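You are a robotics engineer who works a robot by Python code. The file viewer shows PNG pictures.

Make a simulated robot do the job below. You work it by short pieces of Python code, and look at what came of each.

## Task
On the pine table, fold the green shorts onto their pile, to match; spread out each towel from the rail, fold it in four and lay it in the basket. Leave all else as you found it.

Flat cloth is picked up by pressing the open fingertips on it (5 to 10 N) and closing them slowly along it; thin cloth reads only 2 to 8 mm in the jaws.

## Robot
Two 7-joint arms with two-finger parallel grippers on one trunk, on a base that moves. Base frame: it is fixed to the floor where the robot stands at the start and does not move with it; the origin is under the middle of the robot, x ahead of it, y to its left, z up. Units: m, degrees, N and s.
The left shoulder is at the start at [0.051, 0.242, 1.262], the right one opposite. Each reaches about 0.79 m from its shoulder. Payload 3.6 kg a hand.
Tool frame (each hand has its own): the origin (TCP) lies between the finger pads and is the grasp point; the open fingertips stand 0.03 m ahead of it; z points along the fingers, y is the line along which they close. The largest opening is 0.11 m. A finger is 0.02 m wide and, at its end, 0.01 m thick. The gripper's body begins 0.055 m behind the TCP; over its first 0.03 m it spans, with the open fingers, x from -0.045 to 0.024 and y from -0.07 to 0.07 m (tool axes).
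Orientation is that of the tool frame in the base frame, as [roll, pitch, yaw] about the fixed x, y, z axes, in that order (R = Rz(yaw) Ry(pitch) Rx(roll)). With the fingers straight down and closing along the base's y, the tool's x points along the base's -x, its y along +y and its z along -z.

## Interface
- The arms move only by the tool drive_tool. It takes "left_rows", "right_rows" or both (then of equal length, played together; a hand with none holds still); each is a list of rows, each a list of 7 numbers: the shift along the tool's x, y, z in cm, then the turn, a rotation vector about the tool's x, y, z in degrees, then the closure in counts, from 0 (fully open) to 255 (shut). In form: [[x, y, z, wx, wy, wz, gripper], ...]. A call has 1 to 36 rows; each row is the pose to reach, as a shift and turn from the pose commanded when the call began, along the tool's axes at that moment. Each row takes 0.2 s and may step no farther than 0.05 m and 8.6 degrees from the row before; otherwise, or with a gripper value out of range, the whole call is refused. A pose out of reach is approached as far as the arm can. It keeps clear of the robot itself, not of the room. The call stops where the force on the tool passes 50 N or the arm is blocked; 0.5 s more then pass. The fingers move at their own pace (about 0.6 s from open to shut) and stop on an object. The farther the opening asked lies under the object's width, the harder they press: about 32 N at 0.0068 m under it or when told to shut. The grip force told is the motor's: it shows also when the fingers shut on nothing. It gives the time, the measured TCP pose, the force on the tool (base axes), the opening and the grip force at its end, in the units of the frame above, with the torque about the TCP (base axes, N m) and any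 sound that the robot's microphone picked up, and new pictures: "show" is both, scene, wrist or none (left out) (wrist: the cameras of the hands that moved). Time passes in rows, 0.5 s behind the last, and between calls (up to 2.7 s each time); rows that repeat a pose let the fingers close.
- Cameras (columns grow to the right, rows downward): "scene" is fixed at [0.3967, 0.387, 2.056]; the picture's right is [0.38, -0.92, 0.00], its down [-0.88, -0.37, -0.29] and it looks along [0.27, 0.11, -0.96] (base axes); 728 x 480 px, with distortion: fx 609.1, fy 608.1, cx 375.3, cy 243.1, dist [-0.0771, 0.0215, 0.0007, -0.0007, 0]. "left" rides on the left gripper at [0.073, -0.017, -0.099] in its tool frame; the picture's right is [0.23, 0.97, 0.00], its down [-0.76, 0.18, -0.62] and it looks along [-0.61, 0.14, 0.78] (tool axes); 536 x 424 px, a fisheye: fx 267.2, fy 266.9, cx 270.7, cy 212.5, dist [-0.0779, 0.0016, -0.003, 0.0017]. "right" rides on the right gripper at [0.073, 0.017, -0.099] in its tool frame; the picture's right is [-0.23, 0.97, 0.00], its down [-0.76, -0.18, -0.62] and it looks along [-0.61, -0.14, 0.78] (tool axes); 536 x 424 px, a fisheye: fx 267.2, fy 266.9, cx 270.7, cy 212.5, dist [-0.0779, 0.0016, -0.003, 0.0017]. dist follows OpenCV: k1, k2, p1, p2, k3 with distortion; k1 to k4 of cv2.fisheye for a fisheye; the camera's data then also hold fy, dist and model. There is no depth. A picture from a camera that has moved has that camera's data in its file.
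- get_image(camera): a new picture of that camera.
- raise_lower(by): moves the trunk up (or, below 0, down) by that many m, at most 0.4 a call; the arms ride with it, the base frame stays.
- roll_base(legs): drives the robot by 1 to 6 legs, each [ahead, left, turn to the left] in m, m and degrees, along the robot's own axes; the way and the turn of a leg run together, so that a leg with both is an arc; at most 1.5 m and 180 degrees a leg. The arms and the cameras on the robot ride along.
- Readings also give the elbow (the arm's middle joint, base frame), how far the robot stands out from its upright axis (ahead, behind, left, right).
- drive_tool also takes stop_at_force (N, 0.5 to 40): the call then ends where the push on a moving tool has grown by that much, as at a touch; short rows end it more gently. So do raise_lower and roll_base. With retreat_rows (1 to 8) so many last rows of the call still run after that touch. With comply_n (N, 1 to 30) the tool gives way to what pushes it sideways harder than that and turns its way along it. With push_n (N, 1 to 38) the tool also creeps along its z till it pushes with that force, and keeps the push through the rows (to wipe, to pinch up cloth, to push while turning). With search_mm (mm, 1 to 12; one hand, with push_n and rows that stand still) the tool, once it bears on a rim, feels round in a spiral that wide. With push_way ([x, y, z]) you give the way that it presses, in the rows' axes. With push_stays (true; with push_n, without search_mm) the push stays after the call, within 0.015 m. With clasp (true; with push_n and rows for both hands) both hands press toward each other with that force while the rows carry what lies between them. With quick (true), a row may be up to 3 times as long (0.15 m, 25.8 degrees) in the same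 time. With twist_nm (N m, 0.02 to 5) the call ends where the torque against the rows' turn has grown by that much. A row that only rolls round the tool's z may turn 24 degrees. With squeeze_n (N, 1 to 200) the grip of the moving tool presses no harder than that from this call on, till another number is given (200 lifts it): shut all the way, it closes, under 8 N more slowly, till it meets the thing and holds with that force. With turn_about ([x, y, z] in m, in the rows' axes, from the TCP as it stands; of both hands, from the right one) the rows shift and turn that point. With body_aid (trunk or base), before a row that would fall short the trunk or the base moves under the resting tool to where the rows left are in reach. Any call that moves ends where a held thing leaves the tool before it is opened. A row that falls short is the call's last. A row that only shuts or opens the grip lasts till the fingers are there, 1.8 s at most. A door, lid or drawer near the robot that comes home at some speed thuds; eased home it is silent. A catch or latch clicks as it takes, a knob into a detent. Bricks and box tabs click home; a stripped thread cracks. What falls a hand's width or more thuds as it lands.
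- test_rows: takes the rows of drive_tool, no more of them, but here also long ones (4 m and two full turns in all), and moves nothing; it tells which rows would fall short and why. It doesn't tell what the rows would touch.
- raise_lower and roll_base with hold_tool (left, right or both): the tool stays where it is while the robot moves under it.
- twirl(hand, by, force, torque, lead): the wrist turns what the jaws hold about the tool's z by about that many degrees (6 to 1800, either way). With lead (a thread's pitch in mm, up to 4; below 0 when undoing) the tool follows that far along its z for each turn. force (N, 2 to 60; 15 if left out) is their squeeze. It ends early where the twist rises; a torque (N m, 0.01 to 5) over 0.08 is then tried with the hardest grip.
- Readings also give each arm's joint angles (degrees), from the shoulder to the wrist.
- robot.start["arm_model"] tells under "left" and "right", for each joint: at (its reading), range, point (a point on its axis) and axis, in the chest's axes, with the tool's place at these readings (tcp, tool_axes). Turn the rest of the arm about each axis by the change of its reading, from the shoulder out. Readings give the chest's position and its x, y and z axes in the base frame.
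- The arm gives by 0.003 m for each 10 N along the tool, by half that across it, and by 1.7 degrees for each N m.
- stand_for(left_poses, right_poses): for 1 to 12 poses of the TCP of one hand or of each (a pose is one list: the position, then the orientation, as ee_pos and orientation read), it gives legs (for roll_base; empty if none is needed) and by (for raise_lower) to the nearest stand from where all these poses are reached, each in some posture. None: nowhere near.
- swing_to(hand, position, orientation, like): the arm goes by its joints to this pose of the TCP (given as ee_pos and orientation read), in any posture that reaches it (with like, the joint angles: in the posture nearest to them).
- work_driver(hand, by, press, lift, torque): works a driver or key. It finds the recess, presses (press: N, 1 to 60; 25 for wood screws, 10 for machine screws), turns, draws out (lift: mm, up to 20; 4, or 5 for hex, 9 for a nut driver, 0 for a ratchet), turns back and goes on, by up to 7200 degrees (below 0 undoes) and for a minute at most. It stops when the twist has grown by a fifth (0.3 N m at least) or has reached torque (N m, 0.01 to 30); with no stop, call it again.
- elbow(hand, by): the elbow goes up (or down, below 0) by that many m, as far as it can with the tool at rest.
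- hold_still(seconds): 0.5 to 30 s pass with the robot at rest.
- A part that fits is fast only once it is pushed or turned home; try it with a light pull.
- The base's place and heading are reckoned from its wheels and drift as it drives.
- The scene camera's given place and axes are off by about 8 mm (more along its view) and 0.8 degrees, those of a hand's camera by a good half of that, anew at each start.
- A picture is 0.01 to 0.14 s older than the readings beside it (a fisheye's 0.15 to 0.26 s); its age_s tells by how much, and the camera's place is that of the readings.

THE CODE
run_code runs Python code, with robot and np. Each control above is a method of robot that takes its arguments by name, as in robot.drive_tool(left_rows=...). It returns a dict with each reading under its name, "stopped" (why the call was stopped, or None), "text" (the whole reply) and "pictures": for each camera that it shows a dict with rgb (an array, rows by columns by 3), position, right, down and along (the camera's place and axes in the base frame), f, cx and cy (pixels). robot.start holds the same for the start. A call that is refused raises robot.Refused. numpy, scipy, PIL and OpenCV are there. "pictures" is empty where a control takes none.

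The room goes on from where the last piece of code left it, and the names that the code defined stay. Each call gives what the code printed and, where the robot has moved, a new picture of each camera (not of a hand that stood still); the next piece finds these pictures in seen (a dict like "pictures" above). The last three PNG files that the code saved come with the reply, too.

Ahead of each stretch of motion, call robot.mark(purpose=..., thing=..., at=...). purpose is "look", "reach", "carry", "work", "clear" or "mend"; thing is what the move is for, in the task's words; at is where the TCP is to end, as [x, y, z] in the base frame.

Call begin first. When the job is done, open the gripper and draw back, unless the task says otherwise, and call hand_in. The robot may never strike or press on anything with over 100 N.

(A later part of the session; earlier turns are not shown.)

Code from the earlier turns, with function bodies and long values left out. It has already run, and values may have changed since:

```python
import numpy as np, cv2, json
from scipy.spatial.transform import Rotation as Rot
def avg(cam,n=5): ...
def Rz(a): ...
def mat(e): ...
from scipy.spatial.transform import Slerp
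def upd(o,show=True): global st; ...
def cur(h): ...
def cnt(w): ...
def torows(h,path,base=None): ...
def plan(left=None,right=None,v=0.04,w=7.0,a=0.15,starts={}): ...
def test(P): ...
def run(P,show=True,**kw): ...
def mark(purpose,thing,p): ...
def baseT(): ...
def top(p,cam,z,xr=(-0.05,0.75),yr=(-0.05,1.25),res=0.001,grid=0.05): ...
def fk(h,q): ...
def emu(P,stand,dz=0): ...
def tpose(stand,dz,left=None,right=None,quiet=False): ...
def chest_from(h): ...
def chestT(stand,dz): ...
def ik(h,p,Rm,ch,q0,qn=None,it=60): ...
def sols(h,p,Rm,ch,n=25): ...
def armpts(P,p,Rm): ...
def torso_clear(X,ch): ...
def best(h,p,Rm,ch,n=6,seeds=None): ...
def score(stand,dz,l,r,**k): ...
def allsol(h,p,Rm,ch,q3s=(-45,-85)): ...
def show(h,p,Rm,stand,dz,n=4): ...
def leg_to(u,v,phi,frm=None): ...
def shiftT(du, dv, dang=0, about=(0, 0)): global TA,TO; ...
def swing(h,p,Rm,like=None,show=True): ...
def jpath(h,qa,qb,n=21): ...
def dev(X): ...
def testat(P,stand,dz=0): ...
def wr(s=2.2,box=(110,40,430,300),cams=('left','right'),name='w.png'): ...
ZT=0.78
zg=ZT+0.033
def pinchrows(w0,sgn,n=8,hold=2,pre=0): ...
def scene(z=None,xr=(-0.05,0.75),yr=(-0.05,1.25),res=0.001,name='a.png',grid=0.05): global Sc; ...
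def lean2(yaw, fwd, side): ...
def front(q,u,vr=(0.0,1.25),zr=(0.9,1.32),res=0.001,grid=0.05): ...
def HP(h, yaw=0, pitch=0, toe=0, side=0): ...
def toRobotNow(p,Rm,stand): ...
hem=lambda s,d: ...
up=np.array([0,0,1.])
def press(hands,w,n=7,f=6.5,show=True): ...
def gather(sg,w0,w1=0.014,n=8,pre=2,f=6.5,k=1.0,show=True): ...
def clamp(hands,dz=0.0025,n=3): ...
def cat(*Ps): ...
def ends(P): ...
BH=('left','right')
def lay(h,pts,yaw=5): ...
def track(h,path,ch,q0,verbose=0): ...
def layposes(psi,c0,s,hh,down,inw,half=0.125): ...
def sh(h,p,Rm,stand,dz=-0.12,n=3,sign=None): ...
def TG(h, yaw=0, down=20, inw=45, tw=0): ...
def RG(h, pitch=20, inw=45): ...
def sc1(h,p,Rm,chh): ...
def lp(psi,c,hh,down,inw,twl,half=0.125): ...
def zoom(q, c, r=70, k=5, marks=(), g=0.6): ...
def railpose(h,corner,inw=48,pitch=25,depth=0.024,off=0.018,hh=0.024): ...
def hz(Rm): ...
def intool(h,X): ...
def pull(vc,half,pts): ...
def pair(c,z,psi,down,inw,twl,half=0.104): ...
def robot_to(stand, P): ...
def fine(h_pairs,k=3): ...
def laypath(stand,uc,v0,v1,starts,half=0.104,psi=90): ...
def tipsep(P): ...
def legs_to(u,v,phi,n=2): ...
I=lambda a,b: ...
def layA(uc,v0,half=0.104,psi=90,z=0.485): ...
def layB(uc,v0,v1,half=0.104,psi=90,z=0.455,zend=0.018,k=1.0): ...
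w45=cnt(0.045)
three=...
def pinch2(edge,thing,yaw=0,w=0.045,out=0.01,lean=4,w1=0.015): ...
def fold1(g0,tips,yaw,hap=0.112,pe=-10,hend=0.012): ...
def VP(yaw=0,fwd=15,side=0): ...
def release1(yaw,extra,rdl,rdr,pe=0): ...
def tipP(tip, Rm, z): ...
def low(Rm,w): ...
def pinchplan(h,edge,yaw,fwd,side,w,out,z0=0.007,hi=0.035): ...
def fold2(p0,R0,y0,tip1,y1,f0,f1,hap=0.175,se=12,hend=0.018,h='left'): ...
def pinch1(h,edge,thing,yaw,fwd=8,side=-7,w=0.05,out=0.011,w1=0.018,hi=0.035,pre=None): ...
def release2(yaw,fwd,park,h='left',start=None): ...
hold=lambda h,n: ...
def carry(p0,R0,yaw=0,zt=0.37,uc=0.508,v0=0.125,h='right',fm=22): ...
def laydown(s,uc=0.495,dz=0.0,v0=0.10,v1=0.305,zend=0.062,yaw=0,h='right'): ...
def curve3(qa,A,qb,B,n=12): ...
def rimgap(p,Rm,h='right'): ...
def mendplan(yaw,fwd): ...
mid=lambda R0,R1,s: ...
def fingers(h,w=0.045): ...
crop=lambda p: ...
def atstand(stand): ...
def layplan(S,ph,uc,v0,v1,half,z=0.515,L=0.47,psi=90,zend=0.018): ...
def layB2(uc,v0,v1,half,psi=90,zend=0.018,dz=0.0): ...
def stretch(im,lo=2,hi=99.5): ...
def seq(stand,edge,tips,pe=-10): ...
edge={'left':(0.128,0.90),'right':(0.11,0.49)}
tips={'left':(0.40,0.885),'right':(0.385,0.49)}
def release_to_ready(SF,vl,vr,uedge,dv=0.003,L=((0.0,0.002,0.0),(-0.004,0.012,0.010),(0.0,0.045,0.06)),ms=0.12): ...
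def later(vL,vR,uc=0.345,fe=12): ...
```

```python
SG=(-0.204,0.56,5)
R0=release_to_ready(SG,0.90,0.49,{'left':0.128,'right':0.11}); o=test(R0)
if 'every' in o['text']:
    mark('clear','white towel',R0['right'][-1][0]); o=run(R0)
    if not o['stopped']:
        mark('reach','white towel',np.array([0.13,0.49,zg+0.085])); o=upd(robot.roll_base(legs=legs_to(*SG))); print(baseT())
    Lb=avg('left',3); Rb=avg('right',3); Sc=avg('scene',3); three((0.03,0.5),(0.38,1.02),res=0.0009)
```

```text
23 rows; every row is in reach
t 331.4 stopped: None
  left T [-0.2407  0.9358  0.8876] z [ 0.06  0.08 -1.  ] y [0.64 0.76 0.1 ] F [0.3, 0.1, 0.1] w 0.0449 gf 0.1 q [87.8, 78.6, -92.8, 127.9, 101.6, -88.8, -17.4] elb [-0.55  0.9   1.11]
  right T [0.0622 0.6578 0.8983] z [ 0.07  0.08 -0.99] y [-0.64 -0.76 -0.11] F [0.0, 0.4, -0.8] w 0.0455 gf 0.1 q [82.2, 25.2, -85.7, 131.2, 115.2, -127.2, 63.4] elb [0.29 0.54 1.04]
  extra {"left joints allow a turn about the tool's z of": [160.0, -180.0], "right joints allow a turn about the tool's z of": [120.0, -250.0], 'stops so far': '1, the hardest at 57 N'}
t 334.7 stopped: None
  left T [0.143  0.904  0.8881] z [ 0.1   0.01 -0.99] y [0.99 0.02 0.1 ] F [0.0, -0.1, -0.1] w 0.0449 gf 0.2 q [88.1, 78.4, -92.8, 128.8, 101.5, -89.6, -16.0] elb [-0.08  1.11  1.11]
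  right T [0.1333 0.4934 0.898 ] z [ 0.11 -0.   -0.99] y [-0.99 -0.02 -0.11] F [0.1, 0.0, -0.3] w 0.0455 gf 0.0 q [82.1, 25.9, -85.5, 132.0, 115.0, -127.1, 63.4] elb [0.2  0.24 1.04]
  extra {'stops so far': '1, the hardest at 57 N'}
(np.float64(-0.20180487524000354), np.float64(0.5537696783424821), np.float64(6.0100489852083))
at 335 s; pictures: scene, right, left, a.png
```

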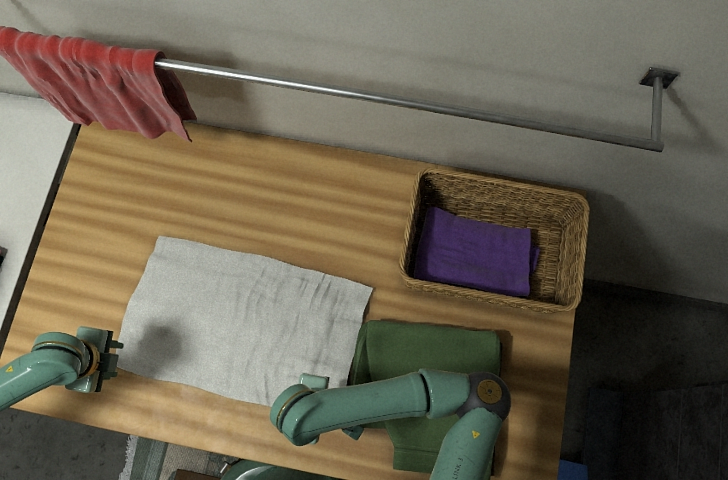

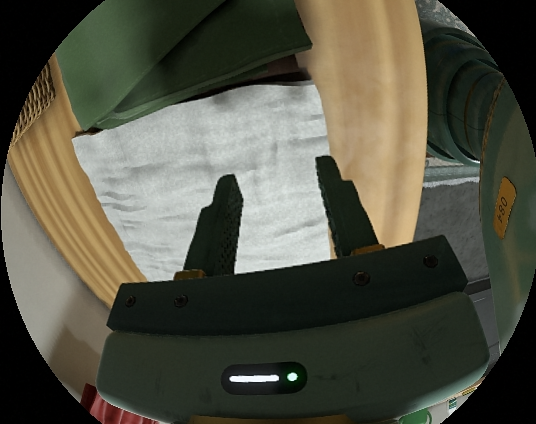

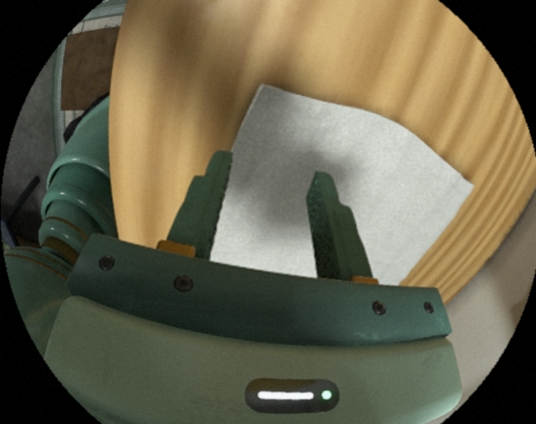

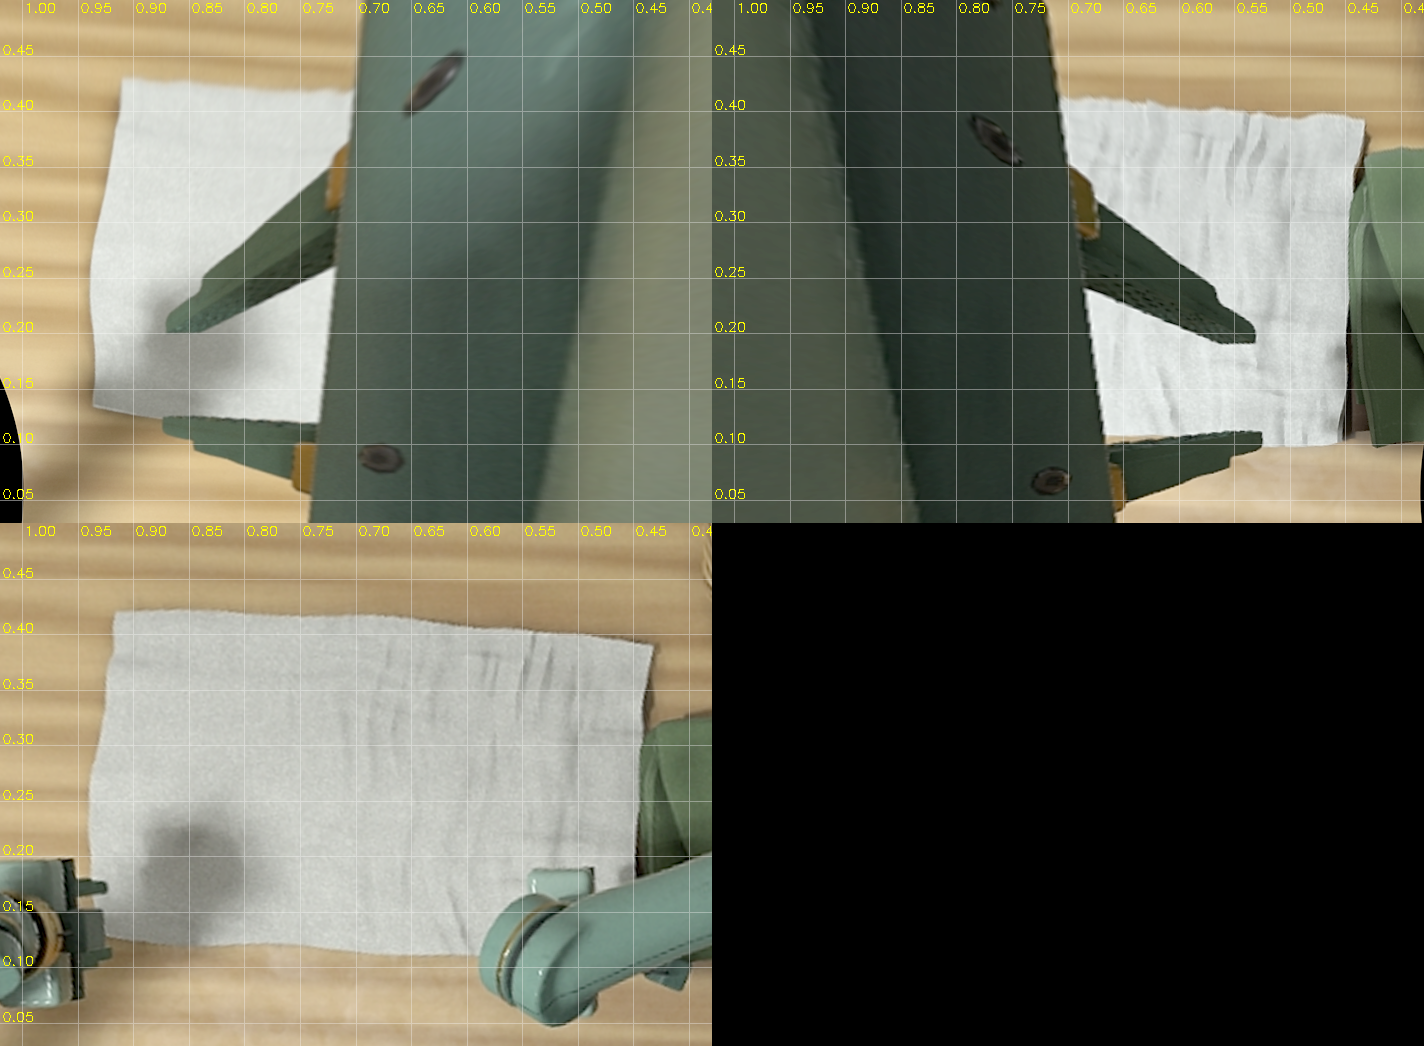

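```python
yw=-4.5; fw_=Rz(yw)@[1,0,0]
edge={'left':(0.129,0.899),'right':(0.099,0.498)}
tips={h:tuple(np.array(edge[h])+0.275*fw_[:2]) for h in BH}
for pe in(-10,-5,5):
    Re=HP('right',yw,pe); print(pe,round(rimgap(np.r_[tips['right'],zg-0.018]+(0.028*fw_ if pe>0 else 0)-0.03*Re[:,2],Re),3))
o=pinch2(edge,'white towel',yw); wr()
```

```text
-10 0.038
-5 0.046
5 0.04
4 rows; every row is in reach
t 337.4 stopped: None
  left T [0.1433 0.8991 0.8129] z [ 0.08 -0.   -1.  ] y [ 0.99 -0.08  0.07] F [-0.6, 0.9, 5.6] w 0.0449 gf 0.0 q [78.2, 72.9, -95.9, 122.1, 89.4, -79.2, -23.8] elb [-0.06  1.1   1.09]
  right T [0.1055 0.4971 0.8117] z [ 0.07 -0.01 -1.  ] y [-0.99  0.08 -0.07] F [-0.1, -0.8, 8.6] w 0.0452 gf 0.2 q [67.2, 25.6, -90.3, 128.3, 97.0, -123.8, 63.6] elb [0.16 0.24 0.97]
  extra {'left_mean force': [-0.05, 0.31, 1.6], 'right_mean force': [0.1, 0.13, 0.42], "left joints allow a turn about the tool's z of": [150.0, -190.0], "right joints allow a turn about the tool's z of": [110.0, -240.0], 'stops so far': '1, the hardest at 57 N'}
t 339.4 stopped: None
  left T [0.157  0.898  0.8131] z [ 0.07 -0.   -1.  ] y [ 0.99 -0.08  0.07] F [-2.5, -0.6, 7.9] w 0.0139 gf 0.4 q [78.6, 70.7, -95.2, 119.5, 90.8, -80.0, -24.2] elb [-0.05  1.1   1.09]
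  right T [0.1188 0.4963 0.8114] z [ 0.07 -0.   -1.  ] y [-0.99  0.07 -0.07] F [-2.5, -0.3, 7.3] w 0.0139 gf 0.8 q [67.2, 26.4, -88.9, 126.8, 96.5, -122.5, 60.0] elb [0.16 0.24 0.98]
  extra {"left joints allow a turn about the tool's z of": [150.0, -190.0], "right joints allow a turn about the tool's z of": [110.0, -230.0], 'stops so far': '1, the hardest at 57 N'}
t 340.1 stopped: None
  left T [0.158  0.8977 0.8134] z [ 0.07 -0.01 -1.  ] y [ 0.99 -0.08  0.07] F [-1.4, -0.6, 5.7] w 0.0059 gf 6.1 q [78.6, 70.8, -95.0, 119.4, 91.2, -79.7, -24.6] elb [-0.05  1.1   1.09]
  right T [0.1201 0.4965 0.8123] z [ 0.08 -0.   -1.  ] y [-0.99  0.08 -0.08] F [0.2, -0.5, 5.4] w 0.0046 gf 7.7 q [67.5, 26.3, -88.9, 126.7, 96.7, -122.7, 60.4] elb [0.16 0.24 0.98]
  extra {'left_mean force': [-1.36, -0.4, 6.01], 'right_mean force': [0.18, -0.58, 5.64], "left joints allow a turn about the tool's z of": [150.0, -190.0], "right joints allow a turn about the tool's z of": [110.0, -230.0], 'stops so far': '1, the hardest at 57 N'}
at 340 s; pictures: scene, right, left, w.png
```

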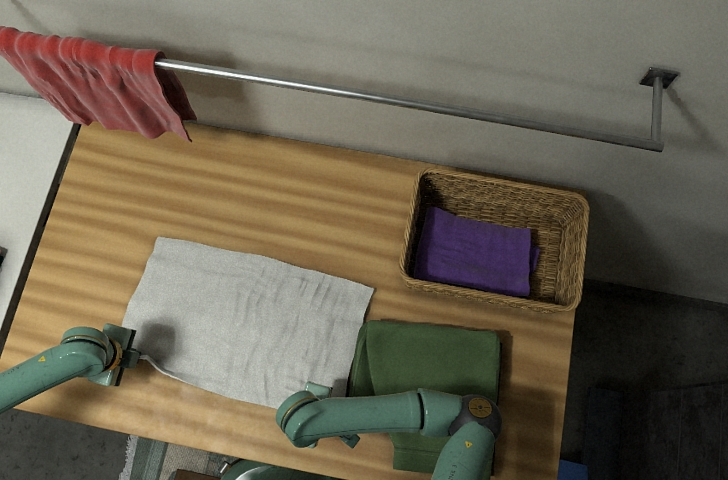

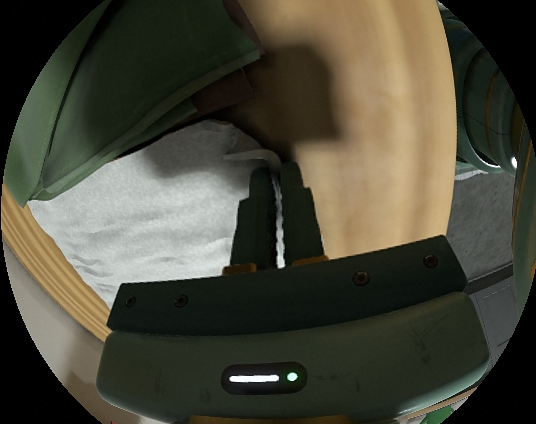

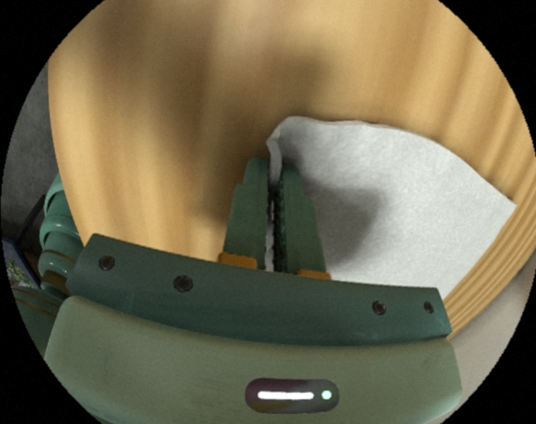

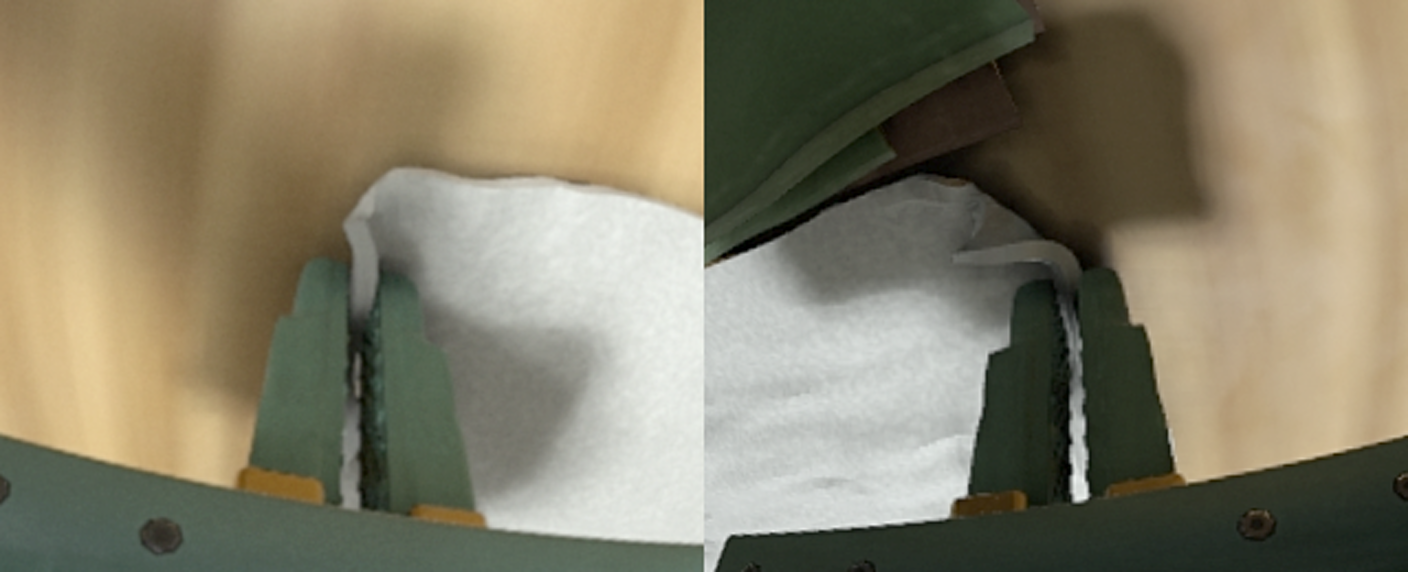

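```python
g0={h:cur(h)[0] for h in BH}
F=fold1(g0,tips,yw,hap=0.108,pe=-8); o=test(F)
if 'every' in o['text']:
    mark('work','white towel',F['right'][-1][0]); o=run(F)
    Lb=avg('left',3); Rb=avg('right',3); Sc=avg('scene',3); three((0.15,0.5),(0.38,1.02),z=ZT+0.008,res=0.0009)
```

```text
15 rows; every row is in reach
t 344.8 stopped: None
  left T [0.4047 0.8752 0.8234] z [-0.12  0.01 -0.99] y [ 0.99 -0.08 -0.12] F [-0.3, 0.2, 0.2] w 0.003 gf 32.2 q [86.1, 8.9, -81.7, 11.9, 112.7, -101.3, -66.0] elb [0.16 0.86 1.06]
  right T [0.3736 0.4752 0.82  ] z [-0.14  0.   -0.99] y [-0.99  0.08  0.14] F [0.5, 0.2, 0.0] w 0.004 gf 4.9 q [75.1, 13.1, -67.3, 58.9, 106.5, -119.5, 2.1] elb [0.2  0.31 1.01]
  extra {'left hand out of reach, approached as far as the arm can': 'row 15 (row 15: the arm is stretched; short by 0.008 m and 0.0 degrees)', "left joints allow a turn about the tool's z of": [120.0, -230.0], "right joints allow a turn about the tool's z of": [180.0, -180.0], 'stops so far': '1, the hardest at 57 N'}
at 345 s; pictures: scene, right, left, a.png
```

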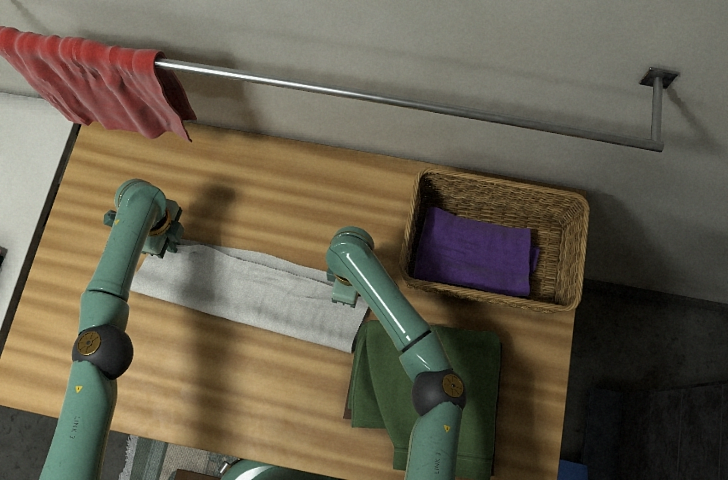

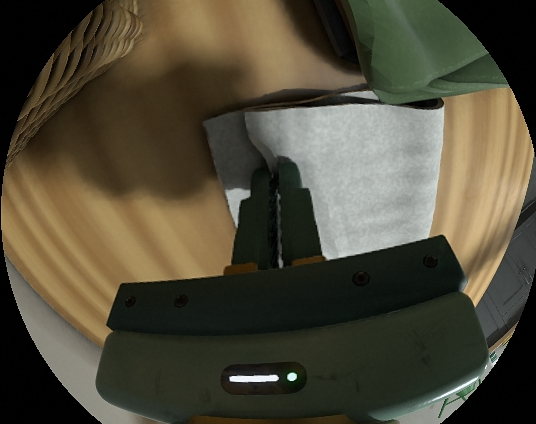

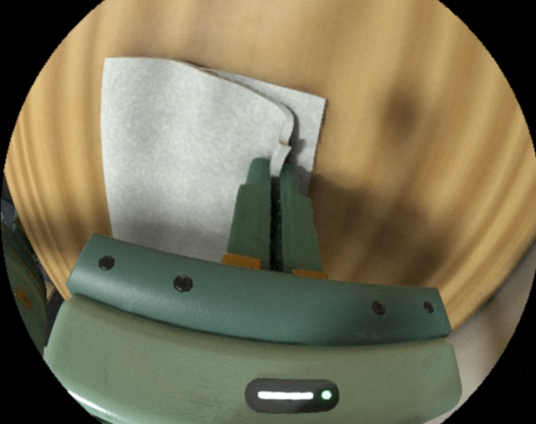

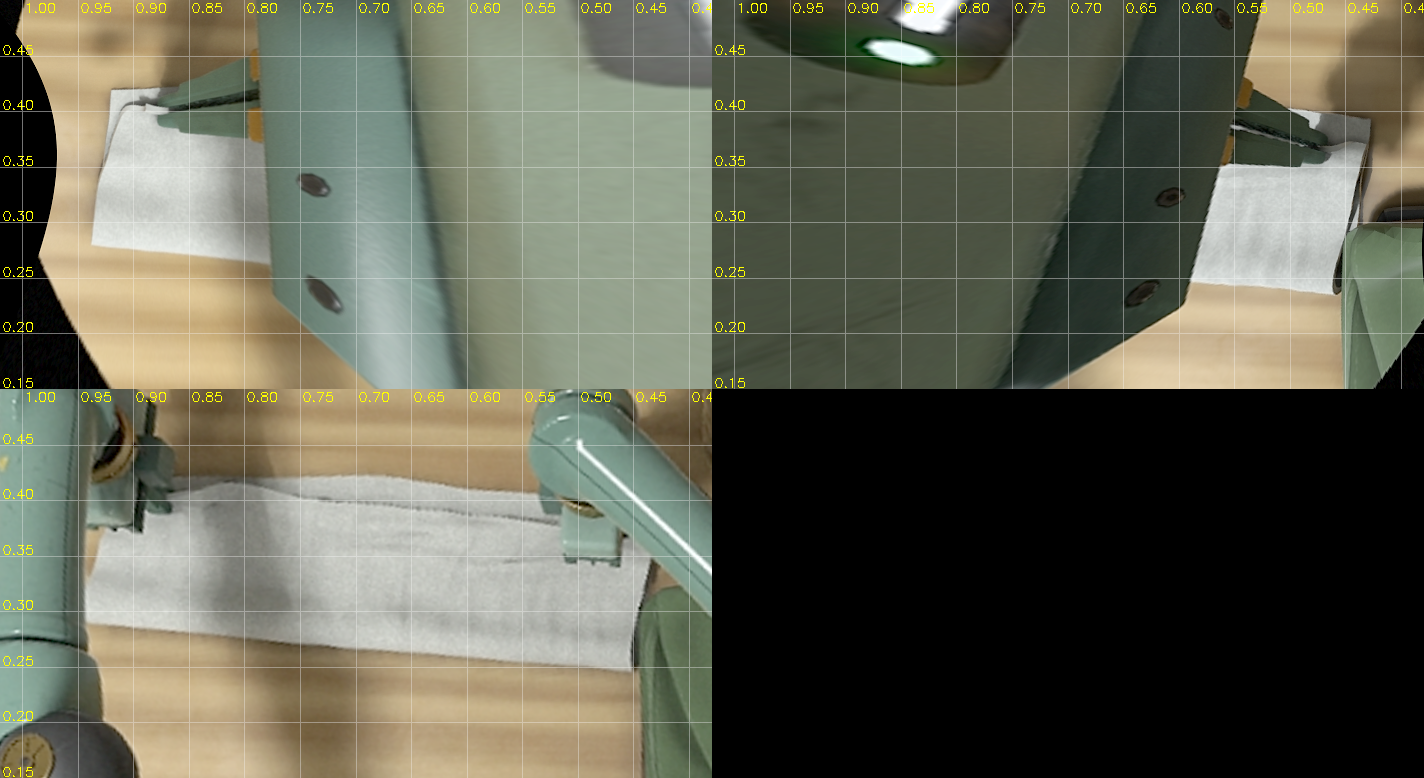

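```python
gL,RL,_=pinchplan('left',(0.354,0.929),-9,8,-7,0.05,0.011)
parkR=(np.array([0.25,0.27,1.0]),VP(-4,14,4))
P=release1(yw,{'left':0.002,'right':0.014},(gL+0.08*up,RL),parkR,pe=3); o=test(P)
print(round(min(rimgap(a,b) for a,b,_ in P['right']),3))
if 'every' in o['text']:
    mark('clear','white towel',gL+0.08*up); o=run(P)
    Lb=avg('left',3); Rb=avg('right',3); Sc=avg('scene',3); three((0.15,0.5),(0.38,1.02),z=ZT+0.008,res=0.0009)
```

```text
18 rows; every row is in reach
0.034
t 349.7 stopped: None
  left T [0.3566 0.9247 0.8981] z [ 0.1  -0.14 -0.98] y [ 0.15  0.98 -0.13] F [0.3, -0.1, 0.2] w 0.0455 gf 0.0 q [94.7, 47.2, -93.8, 70.2, 122.1, -86.6, 32.5] elb [0.07 1.04 1.11]
  right T [0.2507 0.2697 1.0003] z [ 0.25  0.05 -0.97] y [0.07 0.99 0.07] F [-0.1, -0.3, -0.7] w 0.0449 gf 0.1 q [87.5, 71.1, -65.7, 128.8, 120.4, -114.8, 103.7] elb [0.06 0.05 1.12]
  extra {"left joints allow a turn about the tool's z of": [220.0, -150.0], "right joints allow a turn about the tool's z of": [70.0, -300.0], 'stops so far': '1, the hardest at 57 N'}
at 350 s; pictures: scene, right, left, a.png
```

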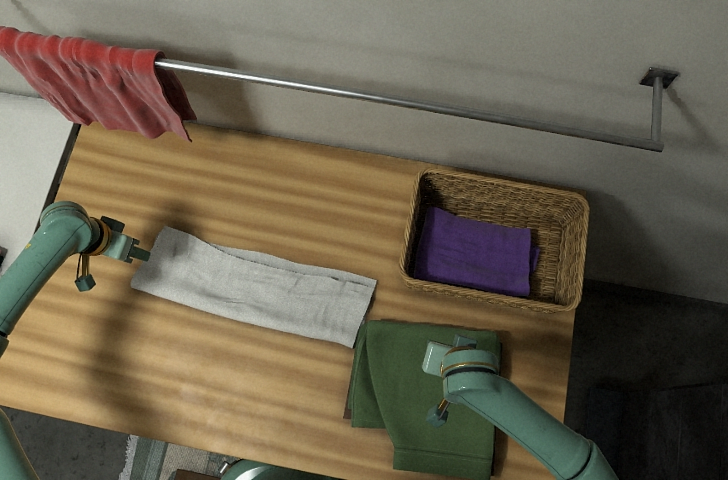

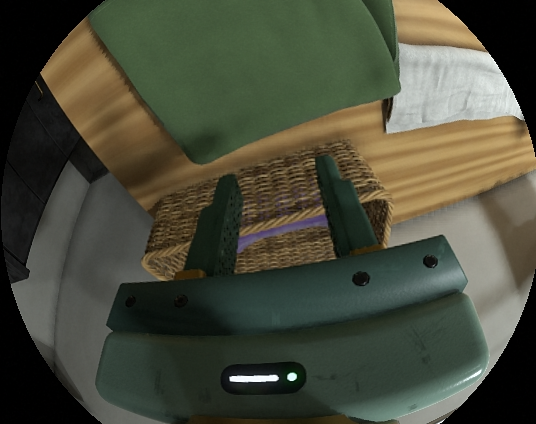

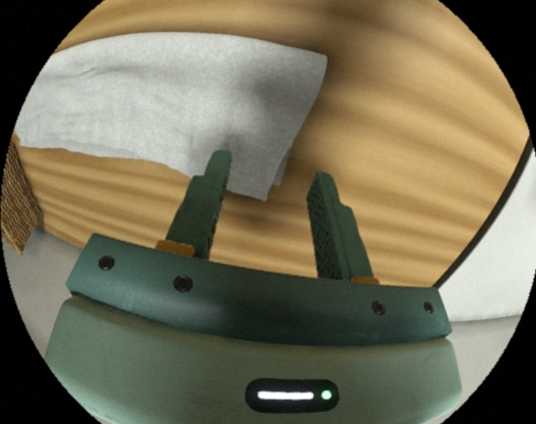

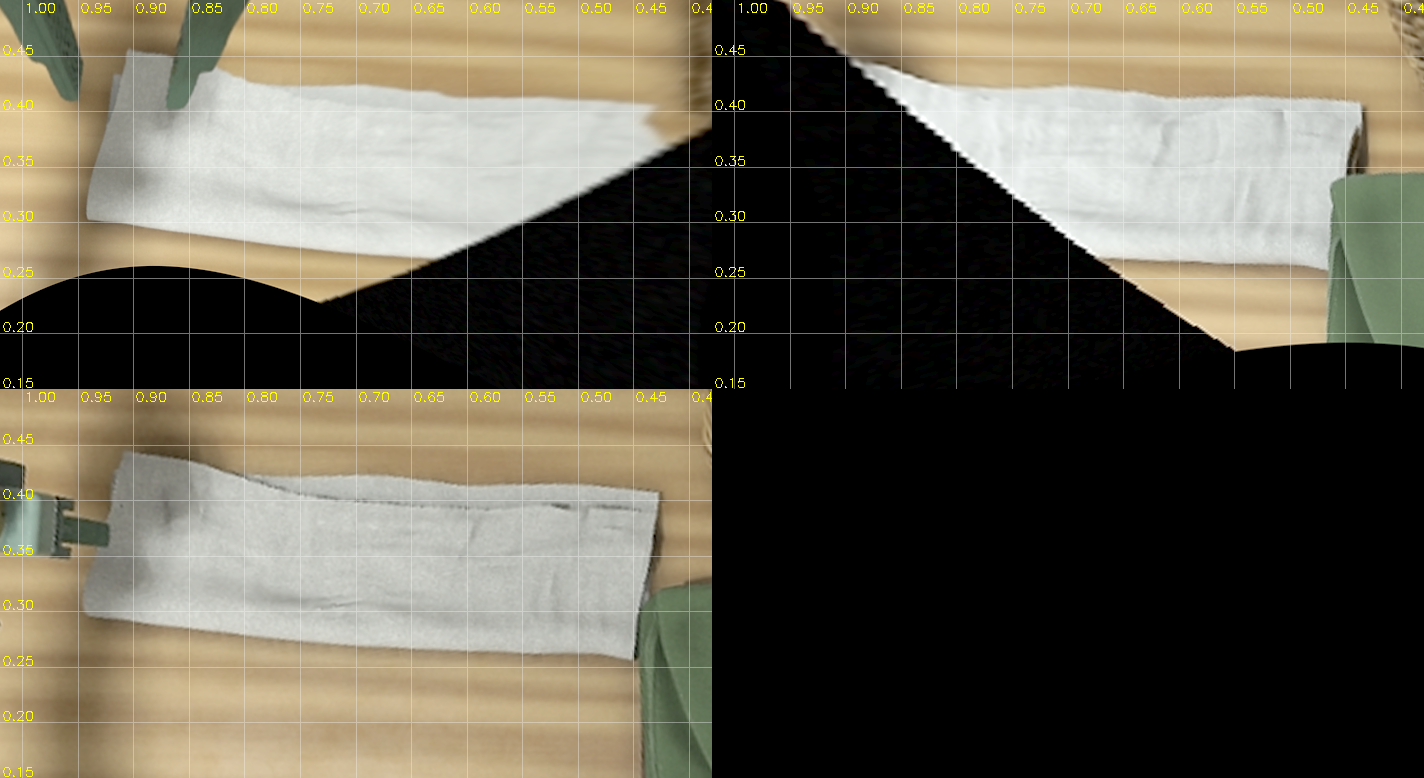

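```python
o=pinch1('left',(0.383,0.924),'white towel',-12,fwd=8)
wr(cams=('left',),s=2.5)
```

```text
4 rows; every row is in reach
t 352.7 stopped: None
  left T [0.3787 0.9165 0.8162] z [ 0.11 -0.14 -0.98] y [ 0.21  0.97 -0.12] F [-0.6, 1.0, 7.2] w 0.0485 gf 0.2 q [86.0, 38.1, -93.9, 55.5, 118.3, -77.0, 19.5] elb [0.1  1.   1.07]
  right T [0.2502 0.2698 1.0002] z [ 0.25  0.05 -0.97] y [0.07 0.99 0.07] F [0.1, -0.2, -0.4] w 0.0449 gf 0.1 q [87.5, 71.0, -65.7, 128.7, 120.4, -114.8, 103.7] elb [0.06 0.05 1.12]
  extra {'left_mean force': [-0.36, 0.28, 2.65], 'right_mean force': [0.39, -0.17, -0.36], "left joints allow a turn about the tool's z of": [200.0, -160.0], 'stops so far': '1, the hardest at 57 N'}
t 354.4 stopped: None
  left T [0.3764 0.901  0.8157] z [ 0.11 -0.14 -0.98] y [ 0.2   0.97 -0.12] F [0.1, 2.0, 5.8] w 0.0158 gf 0.1 q [86.3, 38.2, -94.4, 58.8, 117.0, -76.4, 22.8] elb [0.1  1.   1.07]
  right T [0.2503 0.2698 1.0003] z [ 0.25  0.05 -0.97] y [0.07 0.99 0.07] F [0.2, -0.2, -0.4] w 0.0449 gf 0.1 q [87.6, 71.1, -65.7, 128.8, 120.4, -114.8, 103.7] elb [0.06 0.05 1.12]
  extra {"left joints allow a turn about the tool's z of": [200.0, -160.0], 'stops so far': '1, the hardest at 57 N'}
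t 355.1 stopped: None
  left T [0.3757 0.8998 0.8163] z [ 0.11 -0.15 -0.98] y [ 0.2   0.97 -0.13] F [0.8, 0.4, 4.6] w 0.0083 gf 7.4 q [86.2, 38.7, -94.2, 59.6, 116.9, -75.9, 22.8] elb [0.09 1.   1.07]
  right T [0.2504 0.2696 1.0003] z [ 0.25  0.05 -0.97] y [0.07 0.99 0.07] F [0.1, -0.4, -0.4] w 0.0449 gf 0.1 q [87.6, 71.1, -65.7, 128.8, 120.5, -114.9, 103.7] elb [0.06 0.05 1.12]
  extra {'left_mean force': [0.71, 0.29, 4.46], 'right_mean force': [0.05, -0.42, -0.38], "left joints allow a turn about the tool's z of": [200.0, -160.0], 'stops so far': '1, the hardest at 57 N'}
at 355 s; pictures: scene, left, w.png
```

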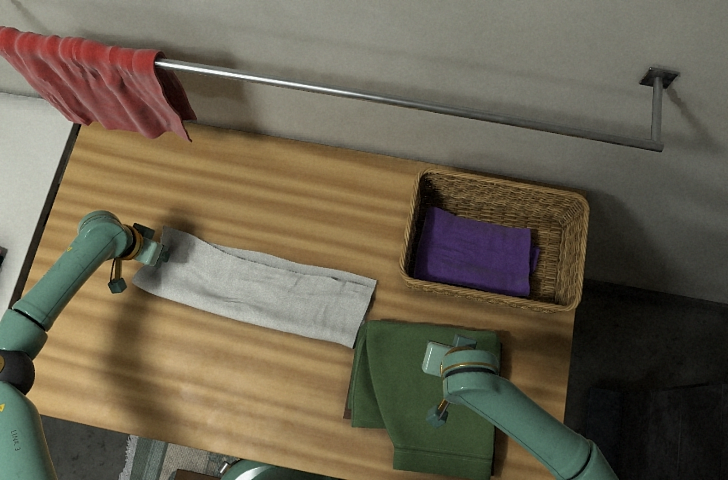

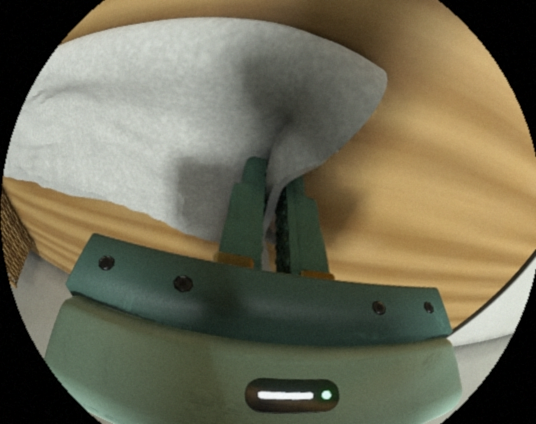

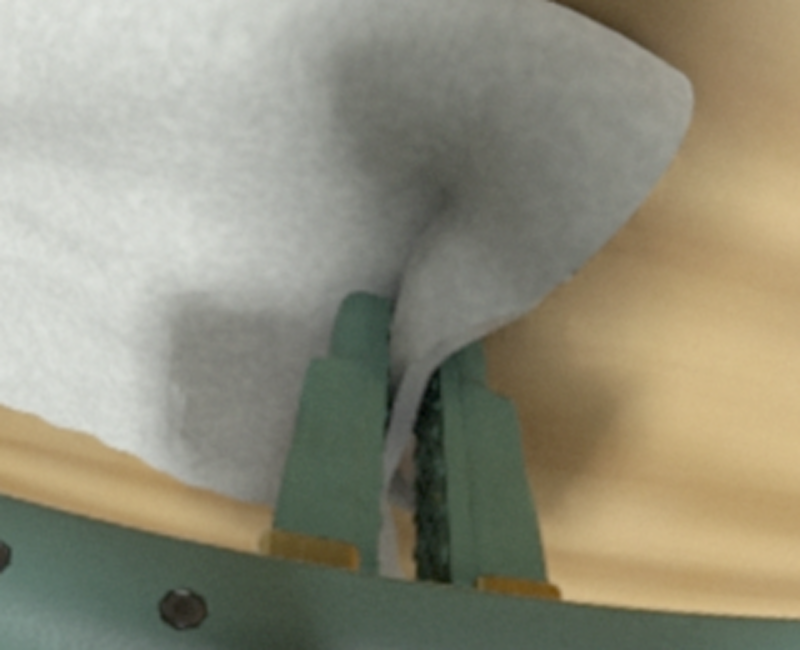

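```python
p,Rm=cur('left'); F=fold2(p,Rm,-12,(0.346,0.478),-4,8,15,se=0,hap=0.17); o=test(F)
n=len(F['left']); k=int(n*0.62)
mark('work','white towel',F['left'][-1][0])
o=run({'left':F['left'][:k]})
scene(name='s.png',xr=(0.1,0.6),yr=(0.35,1.1))
```

```text
19 rows; every row is in reach
t 358.5 stopped: None
  left T [0.354  0.6515 0.9723] z [ 0.21 -0.02 -0.98] y [0.13 0.99 0.01] F [-0.1, 0.0, -0.1] w 0.0079 gf 6.1 q [109.9, 19.4, -101.8, 84.8, 116.6, -88.1, 78.2] elb [0.15 0.91 1.18]
  right T [0.2508 0.2698 1.0002] z [ 0.25  0.05 -0.97] y [0.07 0.99 0.07] F [0.2, 0.0, -0.8] w 0.0449 gf 0.1 q [87.6, 71.1, -65.7, 128.8, 120.5, -114.9, 103.7] elb [0.06 0.05 1.12]
  extra {"left joints allow a turn about the tool's z of": [270.0, -120.0], 'stops so far': '1, the hardest at 57 N'}
at 359 s; pictures: scene, left, s.png
```

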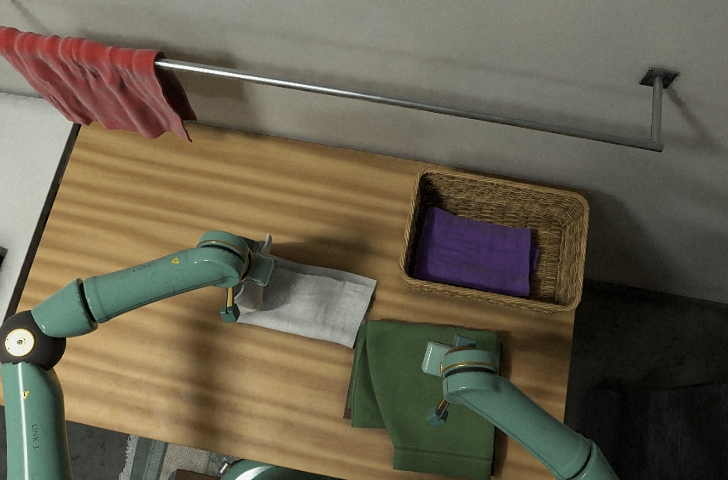

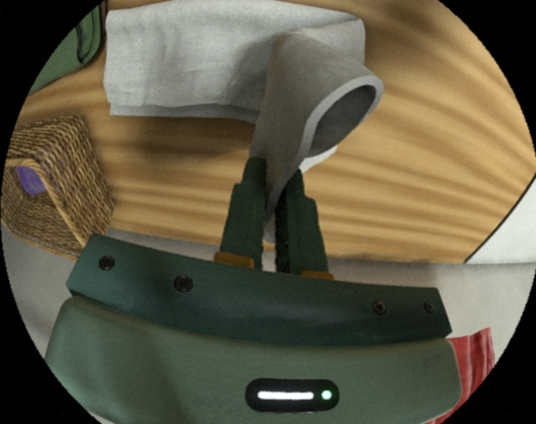

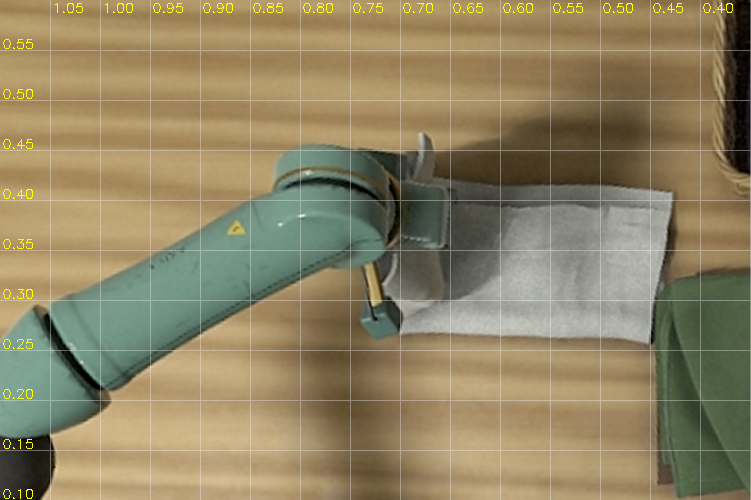

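```python
def release2(yaw,fwd,start,comb=0.022):
    p,Rm=start[:2]; f=Rz(yaw)@[0,-1,0]
    W=[(p+0.002*f-0.001*up,Rm,cnt(0.026)),(p+comb*f+0.003*up,VP(yaw,fwd,-3),cnt(0.032)),(p+(comb-0.003)*f+0.06*up,VP(yaw,fwd,-5),w45)]
    return plan(left=W,v=0.022,starts={'left':(p,Rm,255)},a=0.1)
def relay(eA,hov,parkL):
    pr=cur('right')[0]; pl=eA[0]
    return plan(left=[(pl*0.6+parkL*0.4+0.035*up,VP(0,17,-4)),(parkL,VP(0,18,-4),w45)],
       right=[(pr*0.7+hov[0]*0.3+[0.01,0,0.02],VP(-5,12,7)),hov],starts={'left':eA},v=0.04)
rest={'left':F['left'][k:]}
A=release2(-4,15,rest['left'][-1])
gR,RR,_=pinchplan('right',(0.352,0.437+0.056-0.022),-6,8,12,0.056,0.011)
hov=(gR+[0,0.0,0.085],RR,cnt(0.056))
B=relay(A['left'][-1],hov,np.array([0.27,0.86,1.02]))
full=cat({'left':rest['left']+A['left'],'right':hold('right',len(rest['left'])+len(A['left']))},B)
o=test(full); print(hov[0],[round(float(np.linalg.norm(a[0]-b[0])),2) for a,b in zip(B['left'],B['right'])],round(min(rimgap(a,b) for a,b,_ in B['right']),3),round(min(rimgap(a,b) for a,b,_ in A['left']+rest['left']),3),round(rimgap(gR,RR),3))
```

```text
26 rows; every row is in reach
[0.3458 0.4518 0.9053] [0.24, 0.24, 0.26, 0.27, 0.29, 0.3, 0.32, 0.34, 0.36, 0.39, 0.41, 0.42, 0.43] 0.06 0.058 0.036
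at 359 s; pictures: scene
```

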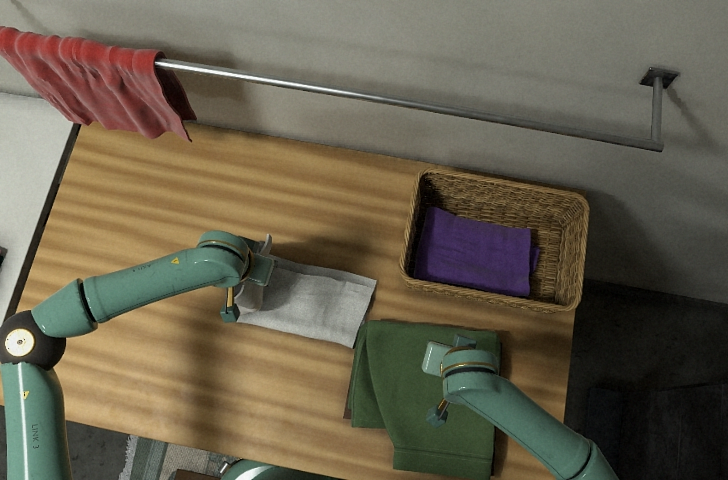

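```python
o=run(rest)
if not o['stopped']:
    mark('clear','white towel',B['left'][-1][0]); o=run(A,False); print(o['stopped'])
    mark('reach','white towel',hov[0]); o=run(B)
Lb=avg('left',3); Rb=avg('right',3); Sc=avg('scene',3); three((0.2,0.5),(0.36,0.76),ZT+0.014,0.0007)
```

```text
t 360.8 stopped: None
  left T [0.3392 0.4808 0.8315] z [ 0.26 -0.02 -0.97] y [0.07 1.   0.  ] F [0.0, 1.0, 2.3] w 0.0083 gf 7.7 q [94.2, -10.9, -108.2, 60.7, 100.1, -76.3, 89.6] elb [0.16 0.75 1.09]
  right T [0.2505 0.2701 1.0004] z [ 0.25  0.05 -0.97] y [0.07 1.   0.07] F [0.4, 0.1, -0.5] w 0.0449 gf 0.0 q [87.6, 71.0, -65.7, 128.8, 120.5, -114.9, 103.8] elb [0.06 0.05 1.12]
  extra {"left joints allow a turn about the tool's z of": [260.0, -90.0], 'stops so far': '1, the hardest at 57 N'}
None
t 367.1 stopped: None
  left T [0.27   0.8611 1.0176] z [ 0.31 -0.07 -0.95] y [ 0.    1.   -0.07] F [-0.3, -0.2, 0.3] w 0.0446 gf 0.1 q [117.4, 62.5, -102.3, 113.3, 114.5, -86.7, 71.6] elb [-0.    1.08  1.18]
  right T [0.3458 0.4516 0.9049] z [ 0.16  0.18 -0.97] y [0.11 0.97 0.2 ] F [0.3, -0.2, -0.7] w 0.0568 gf 0.0 q [80.5, 34.7, -72.2, 97.6, 102.6, -103.5, 104.2] elb [0.18 0.2  1.05]
  extra {"left joints allow a turn about the tool's z of": [260.0, -110.0], "right joints allow a turn about the tool's z of": [70.0, -280.0], 'stops so far': '1, the hardest at 57 N'}
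at 367 s; pictures: scene, right, left, a.png
```

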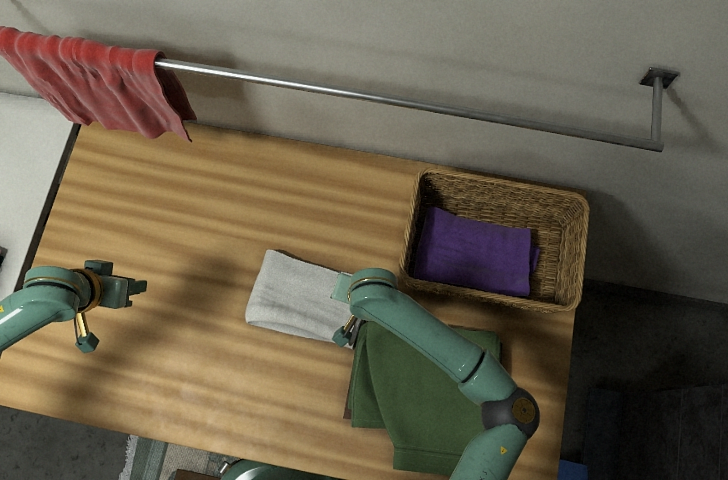

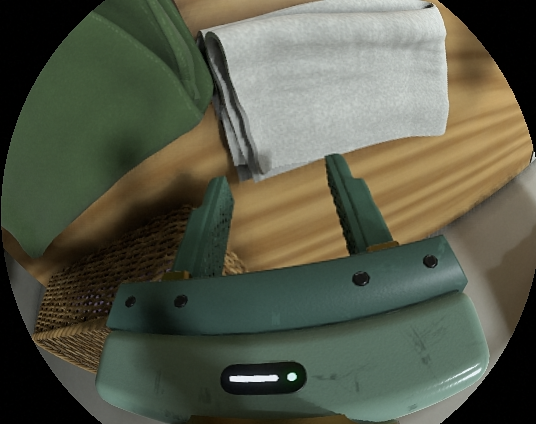

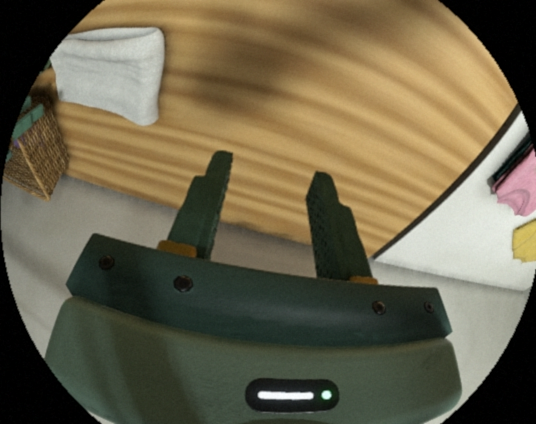

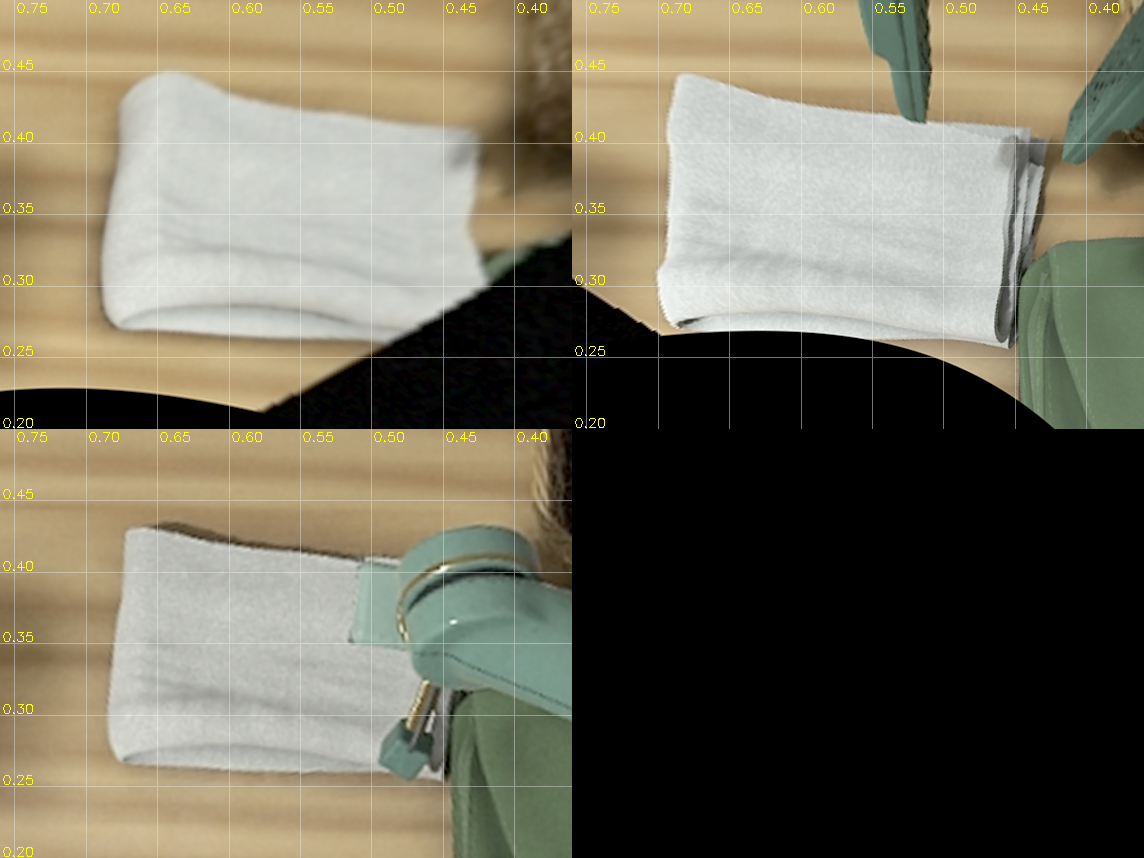

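```python
def pinchF(h,edge,thing,yaw,fwd=6,side=10,w=0.064,out=0.011,w1=0.028,hi=0.04):
    f=Rz(yaw)@[0,1,0]; g,Rm,P=pinchplan(h,np.array(edge)+(w-2*out)*f[:2],yaw,fwd,side,w,out,hi=hi,z0=0.006); o=test(P)
    print(g.round(3),'rim',round(rimgap(g,Rm),3))
    if 'every' not in o['text']: return None
    mark('reach',thing,g); o=run(P,False); o=press([h],w,6)
    if o['stopped']: return o
    mark('work',thing,g+0.018*Rm[:,1]); o=gather({h:1},w,w1,n=7,pre=1)
    if o['stopped'] and 'left the tool' not in o['stopped']: return o
    p,Rm=cur(h); return run({h:[(p+0.003*up+0.003*Rm[:,1],Rm,255)]*3})
o=pinchF('right',(0.346,0.436),'white towel',-6)
wr(cams=('right',),s=3)
```

```text
4 rows; every row is in reach
[0.345 0.455 0.82 ] rim 0.037
t 369.8 stopped: None
  left T [0.2696 0.8606 1.0188] z [ 0.31 -0.07 -0.95] y [ 0.    1.   -0.07] F [0.1, -0.2, -0.2] w 0.0446 gf 0.0 q [117.3, 62.4, -102.3, 113.2, 114.5, -86.6, 71.6] elb [-0.    1.08  1.18]
  right T [0.346  0.4567 0.8186] z [ 0.13  0.17 -0.98] y [0.1  0.98 0.18] F [-0.2, -1.0, 5.5] w 0.0627 gf 0.0 q [70.7, 31.1, -72.3, 90.0, 91.9, -96.4, 96.2] elb [0.17 0.21 1.  ]
  extra {'left_mean force': [0.06, 0.07, 0.21], 'right_mean force': [-0.49, -0.79, 2.4], "right joints allow a turn about the tool's z of": [70.0, -260.0], 'stops so far': '1, the hardest at 57 N'}
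t 371.9 stopped: None
  left T [0.2697 0.8606 1.0187] z [ 0.31 -0.07 -0.95] y [ 0.    1.   -0.07] F [0.2, 0.0, 0.0] w 0.0446 gf 0.1 q [117.3, 62.4, -102.3, 113.2, 114.5, -86.6, 71.6] elb [-0.    1.08  1.18]
  right T [0.3482 0.4751 0.8189] z [ 0.13  0.17 -0.98] y [0.1  0.98 0.18] F [0.3, -2.4, 5.6] w 0.0274 gf 3.9 q [71.4, 28.0, -72.9, 87.8, 91.5, -96.8, 97.5] elb [0.17 0.23 1.  ]
  extra {"right joints allow a turn about the tool's z of": [70.0, -270.0], 'stops so far': '1, the hardest at 57 N'}
t 373.1 stopped: None
  left T [0.2699 0.861  1.0186] z [ 0.31 -0.07 -0.95] y [ 0.    1.   -0.07] F [0.0, 0.0, 0.2] w 0.0446 gf 0.0 q [117.4, 62.4, -102.3, 113.2, 114.5, -86.6, 71.6] elb [-0.    1.08  1.18]
  right T [0.349  0.4788 0.8227] z [ 0.12  0.17 -0.98] y [0.1  0.98 0.18] F [1.0, 0.7, 4.7] w 0.0119 gf 31.1 q [72.0, 27.4, -73.0, 87.5, 92.2, -97.4, 97.7] elb [0.18 0.23 1.  ]
  extra {'left_mean force': [0.16, 0.03, 0.25], 'right_mean force': [1.01, 0.47, 4.81], "right joints allow a turn about the tool's z of": [70.0, -270.0], 'stops so far': '1, the hardest at 57 N'}
at 373 s; pictures: scene, right, w.png
```

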